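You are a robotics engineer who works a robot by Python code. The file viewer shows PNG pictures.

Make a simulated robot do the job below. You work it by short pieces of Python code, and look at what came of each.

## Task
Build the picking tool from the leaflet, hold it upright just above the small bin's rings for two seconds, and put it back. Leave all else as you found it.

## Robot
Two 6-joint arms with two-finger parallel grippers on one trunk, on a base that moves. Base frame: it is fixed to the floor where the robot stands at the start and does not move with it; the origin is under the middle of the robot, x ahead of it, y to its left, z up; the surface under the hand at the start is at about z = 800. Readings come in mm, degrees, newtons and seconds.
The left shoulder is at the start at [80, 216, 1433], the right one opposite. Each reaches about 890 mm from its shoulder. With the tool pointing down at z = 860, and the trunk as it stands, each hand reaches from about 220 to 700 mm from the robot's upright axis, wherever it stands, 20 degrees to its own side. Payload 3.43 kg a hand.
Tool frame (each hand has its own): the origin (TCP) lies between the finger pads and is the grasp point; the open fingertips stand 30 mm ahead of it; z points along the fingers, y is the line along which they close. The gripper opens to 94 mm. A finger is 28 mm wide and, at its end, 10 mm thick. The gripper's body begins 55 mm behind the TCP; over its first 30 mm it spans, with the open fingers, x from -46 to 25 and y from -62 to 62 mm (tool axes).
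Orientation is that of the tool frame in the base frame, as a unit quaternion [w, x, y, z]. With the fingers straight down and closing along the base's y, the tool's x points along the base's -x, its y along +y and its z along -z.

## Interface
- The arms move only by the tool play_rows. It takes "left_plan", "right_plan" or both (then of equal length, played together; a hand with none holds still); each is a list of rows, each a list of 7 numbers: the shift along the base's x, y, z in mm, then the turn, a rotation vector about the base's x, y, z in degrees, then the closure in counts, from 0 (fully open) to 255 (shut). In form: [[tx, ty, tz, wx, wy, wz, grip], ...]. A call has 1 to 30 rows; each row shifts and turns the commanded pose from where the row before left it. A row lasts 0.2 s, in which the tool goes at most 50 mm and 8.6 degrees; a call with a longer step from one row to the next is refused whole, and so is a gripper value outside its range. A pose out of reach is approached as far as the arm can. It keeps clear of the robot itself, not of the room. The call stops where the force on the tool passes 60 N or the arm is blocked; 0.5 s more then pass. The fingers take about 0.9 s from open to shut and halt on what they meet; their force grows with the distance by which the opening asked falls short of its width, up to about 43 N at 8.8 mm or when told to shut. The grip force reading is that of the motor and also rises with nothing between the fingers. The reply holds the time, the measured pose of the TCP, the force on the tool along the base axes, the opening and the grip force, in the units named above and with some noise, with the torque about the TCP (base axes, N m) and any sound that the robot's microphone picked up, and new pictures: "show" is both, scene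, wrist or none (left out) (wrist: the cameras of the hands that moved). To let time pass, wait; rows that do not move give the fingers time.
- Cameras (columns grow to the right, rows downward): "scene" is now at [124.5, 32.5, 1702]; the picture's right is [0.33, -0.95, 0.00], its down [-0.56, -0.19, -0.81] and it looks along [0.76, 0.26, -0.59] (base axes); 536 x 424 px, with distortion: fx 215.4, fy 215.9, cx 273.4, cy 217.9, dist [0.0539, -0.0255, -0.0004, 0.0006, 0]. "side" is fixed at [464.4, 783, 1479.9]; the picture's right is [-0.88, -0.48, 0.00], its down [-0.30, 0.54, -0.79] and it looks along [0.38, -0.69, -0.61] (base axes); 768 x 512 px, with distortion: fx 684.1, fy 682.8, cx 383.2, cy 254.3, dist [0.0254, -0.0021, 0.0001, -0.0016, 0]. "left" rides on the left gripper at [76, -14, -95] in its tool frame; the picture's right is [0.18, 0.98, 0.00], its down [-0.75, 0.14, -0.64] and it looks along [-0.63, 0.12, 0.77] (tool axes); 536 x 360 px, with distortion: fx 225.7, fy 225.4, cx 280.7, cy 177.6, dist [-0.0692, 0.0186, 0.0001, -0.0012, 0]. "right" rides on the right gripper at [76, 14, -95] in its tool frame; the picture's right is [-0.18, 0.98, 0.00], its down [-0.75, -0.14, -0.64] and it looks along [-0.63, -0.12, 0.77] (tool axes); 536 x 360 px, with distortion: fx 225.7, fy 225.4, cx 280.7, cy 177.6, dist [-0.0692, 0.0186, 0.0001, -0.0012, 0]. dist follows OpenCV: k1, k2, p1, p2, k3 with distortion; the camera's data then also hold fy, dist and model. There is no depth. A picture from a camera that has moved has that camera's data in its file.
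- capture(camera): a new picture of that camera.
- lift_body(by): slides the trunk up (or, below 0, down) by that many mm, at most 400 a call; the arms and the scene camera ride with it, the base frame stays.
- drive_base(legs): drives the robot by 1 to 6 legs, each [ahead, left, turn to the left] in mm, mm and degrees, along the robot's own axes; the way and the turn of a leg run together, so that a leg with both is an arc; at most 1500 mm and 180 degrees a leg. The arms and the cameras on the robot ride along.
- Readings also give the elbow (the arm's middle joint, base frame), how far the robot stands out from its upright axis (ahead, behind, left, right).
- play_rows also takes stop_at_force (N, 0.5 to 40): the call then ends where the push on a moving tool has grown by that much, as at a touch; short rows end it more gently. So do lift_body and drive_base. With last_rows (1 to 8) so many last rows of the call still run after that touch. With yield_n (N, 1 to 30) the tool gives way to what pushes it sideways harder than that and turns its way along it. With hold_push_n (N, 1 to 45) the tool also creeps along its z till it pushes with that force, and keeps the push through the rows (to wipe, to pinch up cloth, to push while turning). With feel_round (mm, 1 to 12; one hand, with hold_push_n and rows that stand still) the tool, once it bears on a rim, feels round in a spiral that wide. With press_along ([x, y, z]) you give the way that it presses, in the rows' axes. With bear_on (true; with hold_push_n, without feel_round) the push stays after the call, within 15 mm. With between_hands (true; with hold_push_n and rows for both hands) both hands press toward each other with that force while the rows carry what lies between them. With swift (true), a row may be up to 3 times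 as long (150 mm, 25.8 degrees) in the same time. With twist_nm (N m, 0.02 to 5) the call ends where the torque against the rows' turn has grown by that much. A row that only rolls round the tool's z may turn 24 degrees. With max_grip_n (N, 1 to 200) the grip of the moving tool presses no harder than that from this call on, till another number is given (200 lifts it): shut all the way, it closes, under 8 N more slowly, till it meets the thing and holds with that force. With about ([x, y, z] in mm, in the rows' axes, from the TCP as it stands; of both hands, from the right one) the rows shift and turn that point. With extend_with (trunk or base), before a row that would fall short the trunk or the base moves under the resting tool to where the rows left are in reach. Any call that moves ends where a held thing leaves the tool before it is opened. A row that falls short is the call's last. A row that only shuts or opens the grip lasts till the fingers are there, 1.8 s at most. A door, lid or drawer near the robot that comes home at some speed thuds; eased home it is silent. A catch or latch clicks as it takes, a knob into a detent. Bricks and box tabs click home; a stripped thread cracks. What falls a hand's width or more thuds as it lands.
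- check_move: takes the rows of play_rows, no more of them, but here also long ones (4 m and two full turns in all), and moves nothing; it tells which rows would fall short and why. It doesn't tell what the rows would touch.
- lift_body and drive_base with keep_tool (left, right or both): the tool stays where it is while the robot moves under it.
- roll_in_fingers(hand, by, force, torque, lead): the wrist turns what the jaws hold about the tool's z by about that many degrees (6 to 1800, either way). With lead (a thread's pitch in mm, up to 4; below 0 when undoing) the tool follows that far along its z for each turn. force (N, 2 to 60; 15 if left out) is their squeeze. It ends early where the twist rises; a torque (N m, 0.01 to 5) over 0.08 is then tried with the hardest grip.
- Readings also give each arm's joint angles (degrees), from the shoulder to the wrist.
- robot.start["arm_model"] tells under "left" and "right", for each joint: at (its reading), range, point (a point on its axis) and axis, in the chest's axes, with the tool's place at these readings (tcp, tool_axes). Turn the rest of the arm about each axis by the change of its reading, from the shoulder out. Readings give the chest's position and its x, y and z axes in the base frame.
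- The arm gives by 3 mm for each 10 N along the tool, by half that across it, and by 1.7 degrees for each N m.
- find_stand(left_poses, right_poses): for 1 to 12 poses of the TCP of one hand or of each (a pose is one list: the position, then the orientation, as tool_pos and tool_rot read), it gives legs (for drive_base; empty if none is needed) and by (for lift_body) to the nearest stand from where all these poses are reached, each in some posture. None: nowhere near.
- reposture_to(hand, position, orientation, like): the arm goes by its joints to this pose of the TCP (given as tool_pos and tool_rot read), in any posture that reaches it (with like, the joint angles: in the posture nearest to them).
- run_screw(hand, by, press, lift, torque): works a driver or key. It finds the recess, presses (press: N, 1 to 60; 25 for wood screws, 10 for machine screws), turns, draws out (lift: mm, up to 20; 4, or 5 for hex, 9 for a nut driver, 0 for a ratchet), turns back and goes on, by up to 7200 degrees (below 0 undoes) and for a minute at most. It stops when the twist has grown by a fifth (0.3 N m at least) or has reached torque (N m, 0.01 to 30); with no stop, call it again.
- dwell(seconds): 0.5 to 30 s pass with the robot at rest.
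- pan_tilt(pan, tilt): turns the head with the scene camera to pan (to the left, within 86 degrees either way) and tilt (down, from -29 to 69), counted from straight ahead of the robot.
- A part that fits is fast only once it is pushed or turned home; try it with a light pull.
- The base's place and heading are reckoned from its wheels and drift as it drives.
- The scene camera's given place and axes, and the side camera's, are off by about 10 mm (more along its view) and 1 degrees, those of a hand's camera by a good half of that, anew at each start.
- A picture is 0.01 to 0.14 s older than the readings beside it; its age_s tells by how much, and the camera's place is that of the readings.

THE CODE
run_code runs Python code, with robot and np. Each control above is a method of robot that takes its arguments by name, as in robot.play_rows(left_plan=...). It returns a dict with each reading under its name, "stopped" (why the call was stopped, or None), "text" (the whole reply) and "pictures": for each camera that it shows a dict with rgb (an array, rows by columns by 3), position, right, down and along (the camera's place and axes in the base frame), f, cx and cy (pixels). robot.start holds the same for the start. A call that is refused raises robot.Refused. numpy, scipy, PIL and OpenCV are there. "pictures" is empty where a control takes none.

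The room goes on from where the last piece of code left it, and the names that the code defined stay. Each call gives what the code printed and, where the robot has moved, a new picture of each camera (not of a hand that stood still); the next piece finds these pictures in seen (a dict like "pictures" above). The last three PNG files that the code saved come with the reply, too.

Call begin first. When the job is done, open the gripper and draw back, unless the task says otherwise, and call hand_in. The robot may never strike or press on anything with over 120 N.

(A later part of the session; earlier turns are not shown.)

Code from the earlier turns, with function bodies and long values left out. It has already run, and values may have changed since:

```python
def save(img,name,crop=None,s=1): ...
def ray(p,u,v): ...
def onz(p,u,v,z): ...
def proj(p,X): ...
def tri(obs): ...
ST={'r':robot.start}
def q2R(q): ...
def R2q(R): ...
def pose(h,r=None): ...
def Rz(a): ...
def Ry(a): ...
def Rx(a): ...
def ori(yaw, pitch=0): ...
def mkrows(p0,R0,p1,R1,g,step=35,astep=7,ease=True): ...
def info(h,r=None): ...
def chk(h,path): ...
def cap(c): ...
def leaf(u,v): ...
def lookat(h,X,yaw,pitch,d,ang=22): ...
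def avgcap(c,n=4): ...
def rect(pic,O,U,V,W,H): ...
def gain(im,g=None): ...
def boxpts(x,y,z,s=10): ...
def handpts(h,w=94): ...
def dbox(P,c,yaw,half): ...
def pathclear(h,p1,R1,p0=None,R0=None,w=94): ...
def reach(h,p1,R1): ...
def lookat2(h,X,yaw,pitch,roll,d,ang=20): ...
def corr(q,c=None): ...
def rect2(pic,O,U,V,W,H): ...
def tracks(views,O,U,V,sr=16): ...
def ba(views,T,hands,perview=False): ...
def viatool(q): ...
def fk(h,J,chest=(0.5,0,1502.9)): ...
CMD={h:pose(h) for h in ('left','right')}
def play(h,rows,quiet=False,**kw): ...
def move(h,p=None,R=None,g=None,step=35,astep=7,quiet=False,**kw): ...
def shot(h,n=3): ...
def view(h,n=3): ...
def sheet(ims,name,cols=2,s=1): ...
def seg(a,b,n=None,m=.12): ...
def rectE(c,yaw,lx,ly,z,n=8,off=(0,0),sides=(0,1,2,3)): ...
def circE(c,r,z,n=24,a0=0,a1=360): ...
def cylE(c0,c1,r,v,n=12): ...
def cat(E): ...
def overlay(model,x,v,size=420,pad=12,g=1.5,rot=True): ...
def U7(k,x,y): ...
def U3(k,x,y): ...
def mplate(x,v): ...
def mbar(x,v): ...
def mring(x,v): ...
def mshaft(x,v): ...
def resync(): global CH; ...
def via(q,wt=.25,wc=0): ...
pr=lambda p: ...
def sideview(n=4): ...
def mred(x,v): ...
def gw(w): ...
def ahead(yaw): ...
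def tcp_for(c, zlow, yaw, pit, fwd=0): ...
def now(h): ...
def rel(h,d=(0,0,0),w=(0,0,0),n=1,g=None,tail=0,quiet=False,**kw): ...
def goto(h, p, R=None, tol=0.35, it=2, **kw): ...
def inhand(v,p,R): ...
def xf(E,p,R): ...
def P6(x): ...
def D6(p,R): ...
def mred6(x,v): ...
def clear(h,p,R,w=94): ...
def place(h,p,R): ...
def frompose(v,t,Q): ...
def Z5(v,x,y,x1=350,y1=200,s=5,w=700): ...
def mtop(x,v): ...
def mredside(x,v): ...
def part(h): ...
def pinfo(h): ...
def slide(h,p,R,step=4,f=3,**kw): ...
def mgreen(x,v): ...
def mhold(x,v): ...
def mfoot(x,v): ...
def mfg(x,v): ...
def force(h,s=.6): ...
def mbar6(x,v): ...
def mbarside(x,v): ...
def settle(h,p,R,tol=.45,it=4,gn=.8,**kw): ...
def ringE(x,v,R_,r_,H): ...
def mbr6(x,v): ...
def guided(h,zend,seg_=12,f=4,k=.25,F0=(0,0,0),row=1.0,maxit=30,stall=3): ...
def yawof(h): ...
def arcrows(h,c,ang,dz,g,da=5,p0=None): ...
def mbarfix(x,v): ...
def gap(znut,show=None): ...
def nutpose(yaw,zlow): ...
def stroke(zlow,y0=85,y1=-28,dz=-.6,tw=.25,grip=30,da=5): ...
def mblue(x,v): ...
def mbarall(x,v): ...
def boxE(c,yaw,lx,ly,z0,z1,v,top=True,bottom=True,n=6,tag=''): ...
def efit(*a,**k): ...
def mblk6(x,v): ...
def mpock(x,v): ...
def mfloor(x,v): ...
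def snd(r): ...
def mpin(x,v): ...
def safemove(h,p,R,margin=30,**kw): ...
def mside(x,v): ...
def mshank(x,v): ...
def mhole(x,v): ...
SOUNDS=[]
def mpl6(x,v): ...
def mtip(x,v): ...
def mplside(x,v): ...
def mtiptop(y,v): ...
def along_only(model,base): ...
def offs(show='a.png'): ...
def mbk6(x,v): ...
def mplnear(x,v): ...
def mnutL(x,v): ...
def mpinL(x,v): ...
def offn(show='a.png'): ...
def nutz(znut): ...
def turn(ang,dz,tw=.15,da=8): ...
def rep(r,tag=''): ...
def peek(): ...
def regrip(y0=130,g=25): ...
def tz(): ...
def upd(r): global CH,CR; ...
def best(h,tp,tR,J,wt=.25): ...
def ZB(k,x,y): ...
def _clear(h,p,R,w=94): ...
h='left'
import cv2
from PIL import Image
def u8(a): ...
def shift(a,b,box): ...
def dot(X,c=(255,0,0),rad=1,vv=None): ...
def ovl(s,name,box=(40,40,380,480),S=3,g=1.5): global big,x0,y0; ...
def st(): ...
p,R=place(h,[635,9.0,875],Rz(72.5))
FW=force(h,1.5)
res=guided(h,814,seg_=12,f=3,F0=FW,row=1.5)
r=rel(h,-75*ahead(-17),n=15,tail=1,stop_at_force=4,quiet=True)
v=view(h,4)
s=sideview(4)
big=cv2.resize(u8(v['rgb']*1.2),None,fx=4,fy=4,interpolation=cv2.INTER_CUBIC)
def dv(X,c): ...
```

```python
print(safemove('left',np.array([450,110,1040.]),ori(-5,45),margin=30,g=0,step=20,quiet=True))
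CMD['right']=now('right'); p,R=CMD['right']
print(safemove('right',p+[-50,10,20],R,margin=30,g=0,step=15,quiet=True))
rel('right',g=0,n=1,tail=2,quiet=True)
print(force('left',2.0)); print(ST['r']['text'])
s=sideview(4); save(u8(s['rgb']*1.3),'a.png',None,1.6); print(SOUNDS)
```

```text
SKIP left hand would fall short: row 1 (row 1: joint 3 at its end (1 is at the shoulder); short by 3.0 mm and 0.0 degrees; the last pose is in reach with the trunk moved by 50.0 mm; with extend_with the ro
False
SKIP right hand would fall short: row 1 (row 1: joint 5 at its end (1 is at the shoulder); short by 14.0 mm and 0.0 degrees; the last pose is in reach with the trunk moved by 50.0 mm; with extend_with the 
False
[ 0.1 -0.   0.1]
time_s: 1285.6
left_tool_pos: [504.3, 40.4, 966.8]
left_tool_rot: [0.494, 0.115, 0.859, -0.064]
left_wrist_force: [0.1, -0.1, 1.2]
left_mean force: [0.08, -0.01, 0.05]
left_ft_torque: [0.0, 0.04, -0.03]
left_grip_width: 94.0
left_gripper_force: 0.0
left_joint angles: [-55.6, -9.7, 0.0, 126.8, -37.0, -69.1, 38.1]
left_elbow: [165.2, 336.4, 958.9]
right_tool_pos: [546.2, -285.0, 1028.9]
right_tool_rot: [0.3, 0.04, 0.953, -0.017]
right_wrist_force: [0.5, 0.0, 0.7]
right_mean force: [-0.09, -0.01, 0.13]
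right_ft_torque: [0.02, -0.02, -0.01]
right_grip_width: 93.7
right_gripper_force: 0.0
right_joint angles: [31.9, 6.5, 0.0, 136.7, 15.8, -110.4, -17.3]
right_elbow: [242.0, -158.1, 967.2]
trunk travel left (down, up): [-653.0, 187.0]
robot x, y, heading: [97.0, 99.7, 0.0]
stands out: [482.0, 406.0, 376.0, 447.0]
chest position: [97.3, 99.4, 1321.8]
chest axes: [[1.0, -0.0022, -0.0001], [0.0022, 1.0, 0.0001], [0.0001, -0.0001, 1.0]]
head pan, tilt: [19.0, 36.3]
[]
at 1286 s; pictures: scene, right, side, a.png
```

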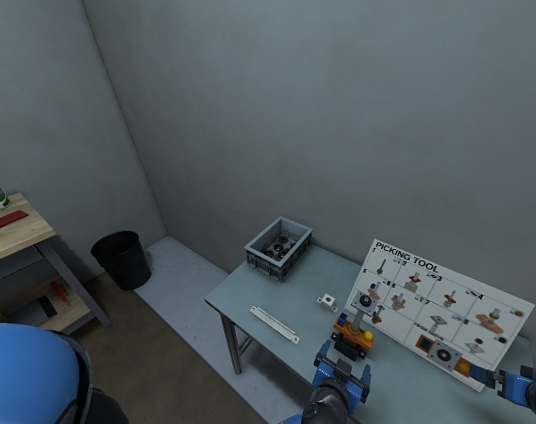

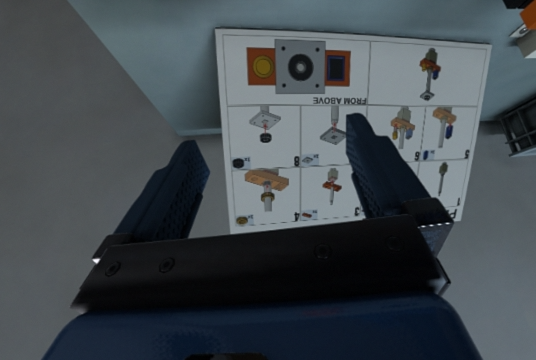

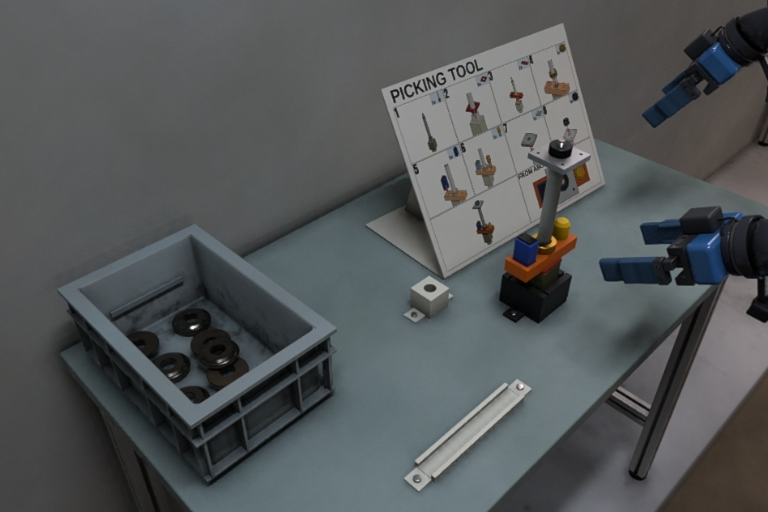

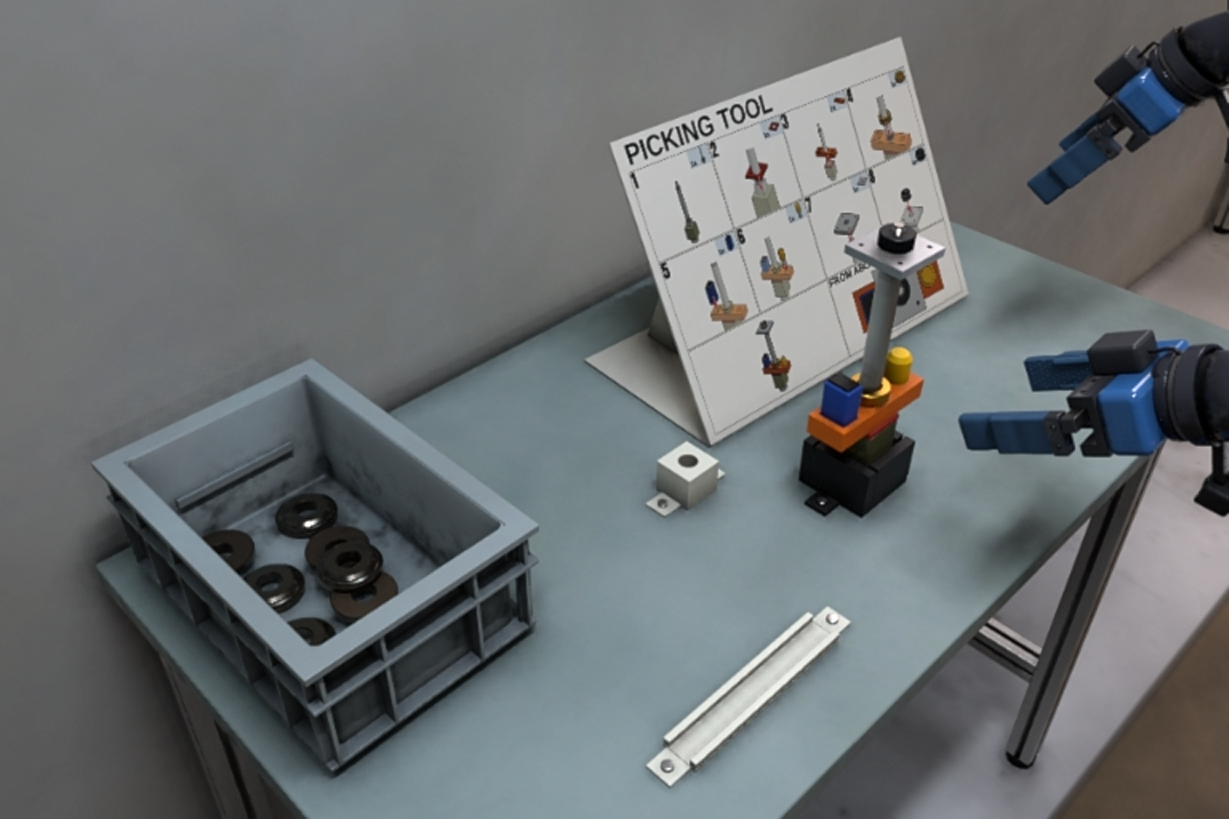

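```python
r=upd(robot.lift_body(by=150,stop_at_force=8)); print(r['stopped'])
print(force('left',1.0)); print(now('left')[0],now('right')[0],SOUNDS)
```

```text
None
[ 0.1 -0.2 -0.2]
[ 504.2   40.5 1115.7] [ 545.6 -286.3 1178.9] []
at 1297 s; pictures: scene, right, left, side
```

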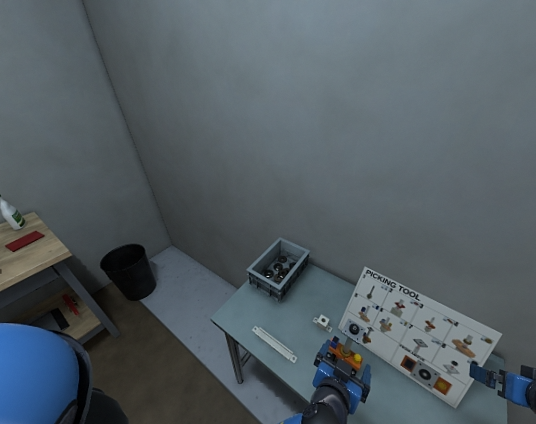

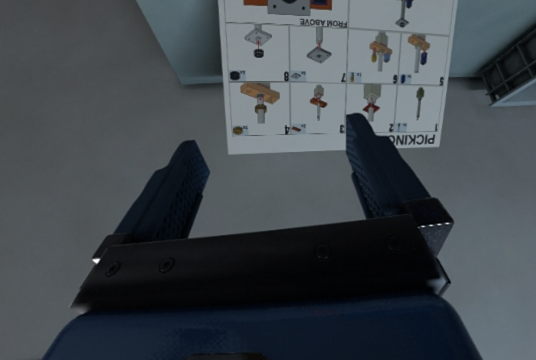

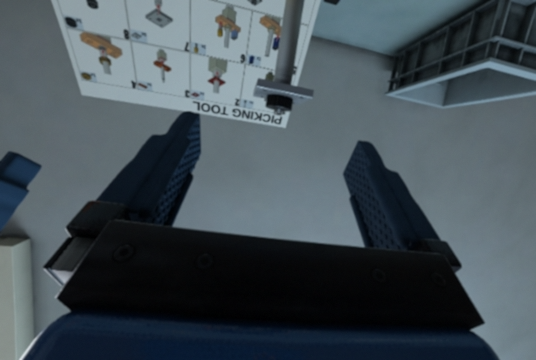

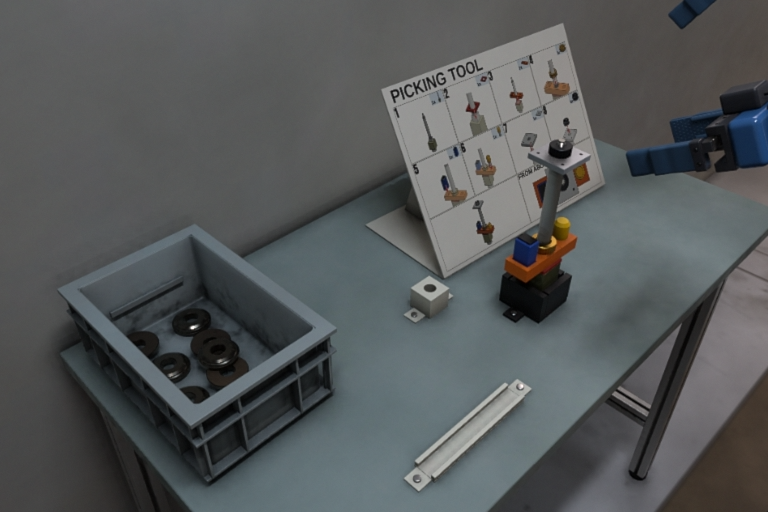

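```python
r=upd(robot.drive_base(legs=[[-96,-100,0]])); print(r['stopped'],r['robot x, y, heading'],SOUNDS)
print(force('left',1.0))
```

```text
None [5.7, 2.2, -0.3] []
[ 0.1 -0.1 -0.1]
at 1300 s; pictures: scene, right, left, side
```

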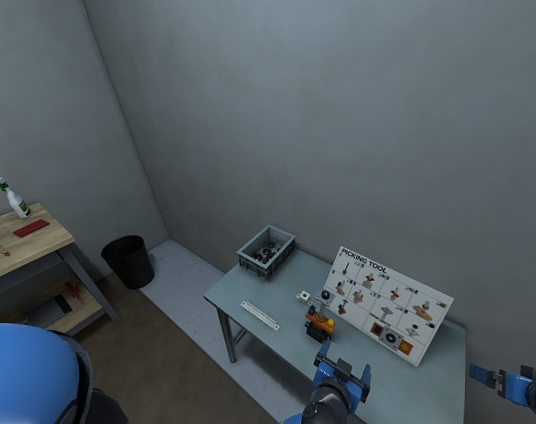

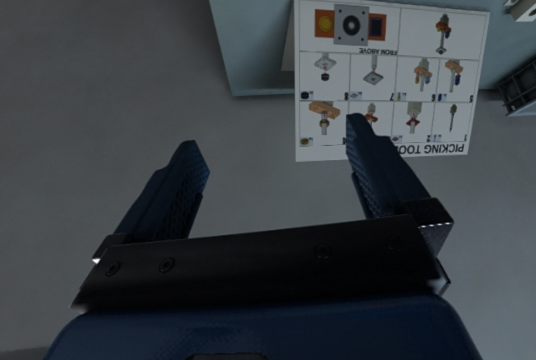

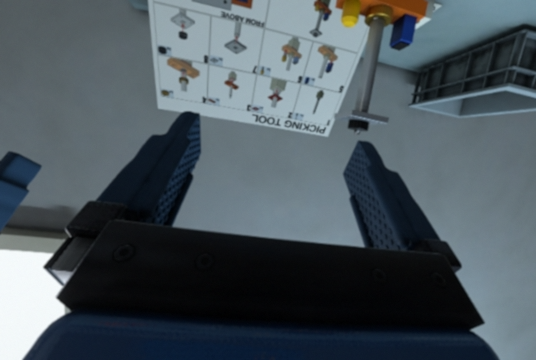

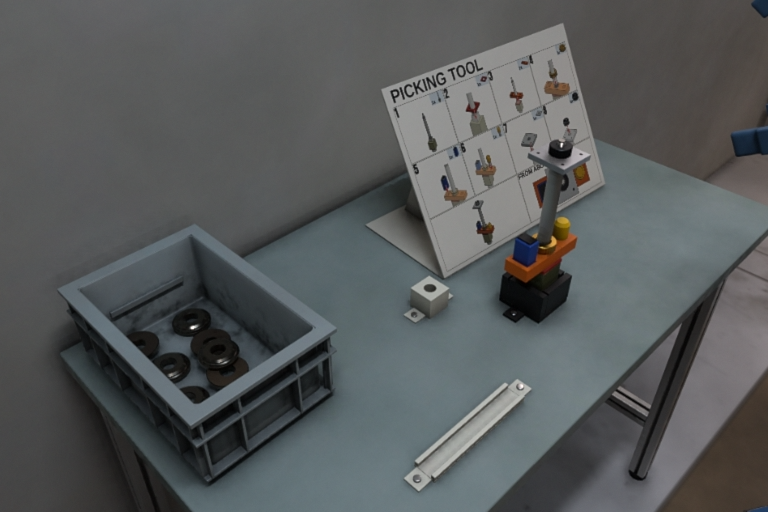

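Request:
hand_in()

```text
Handed in.
```

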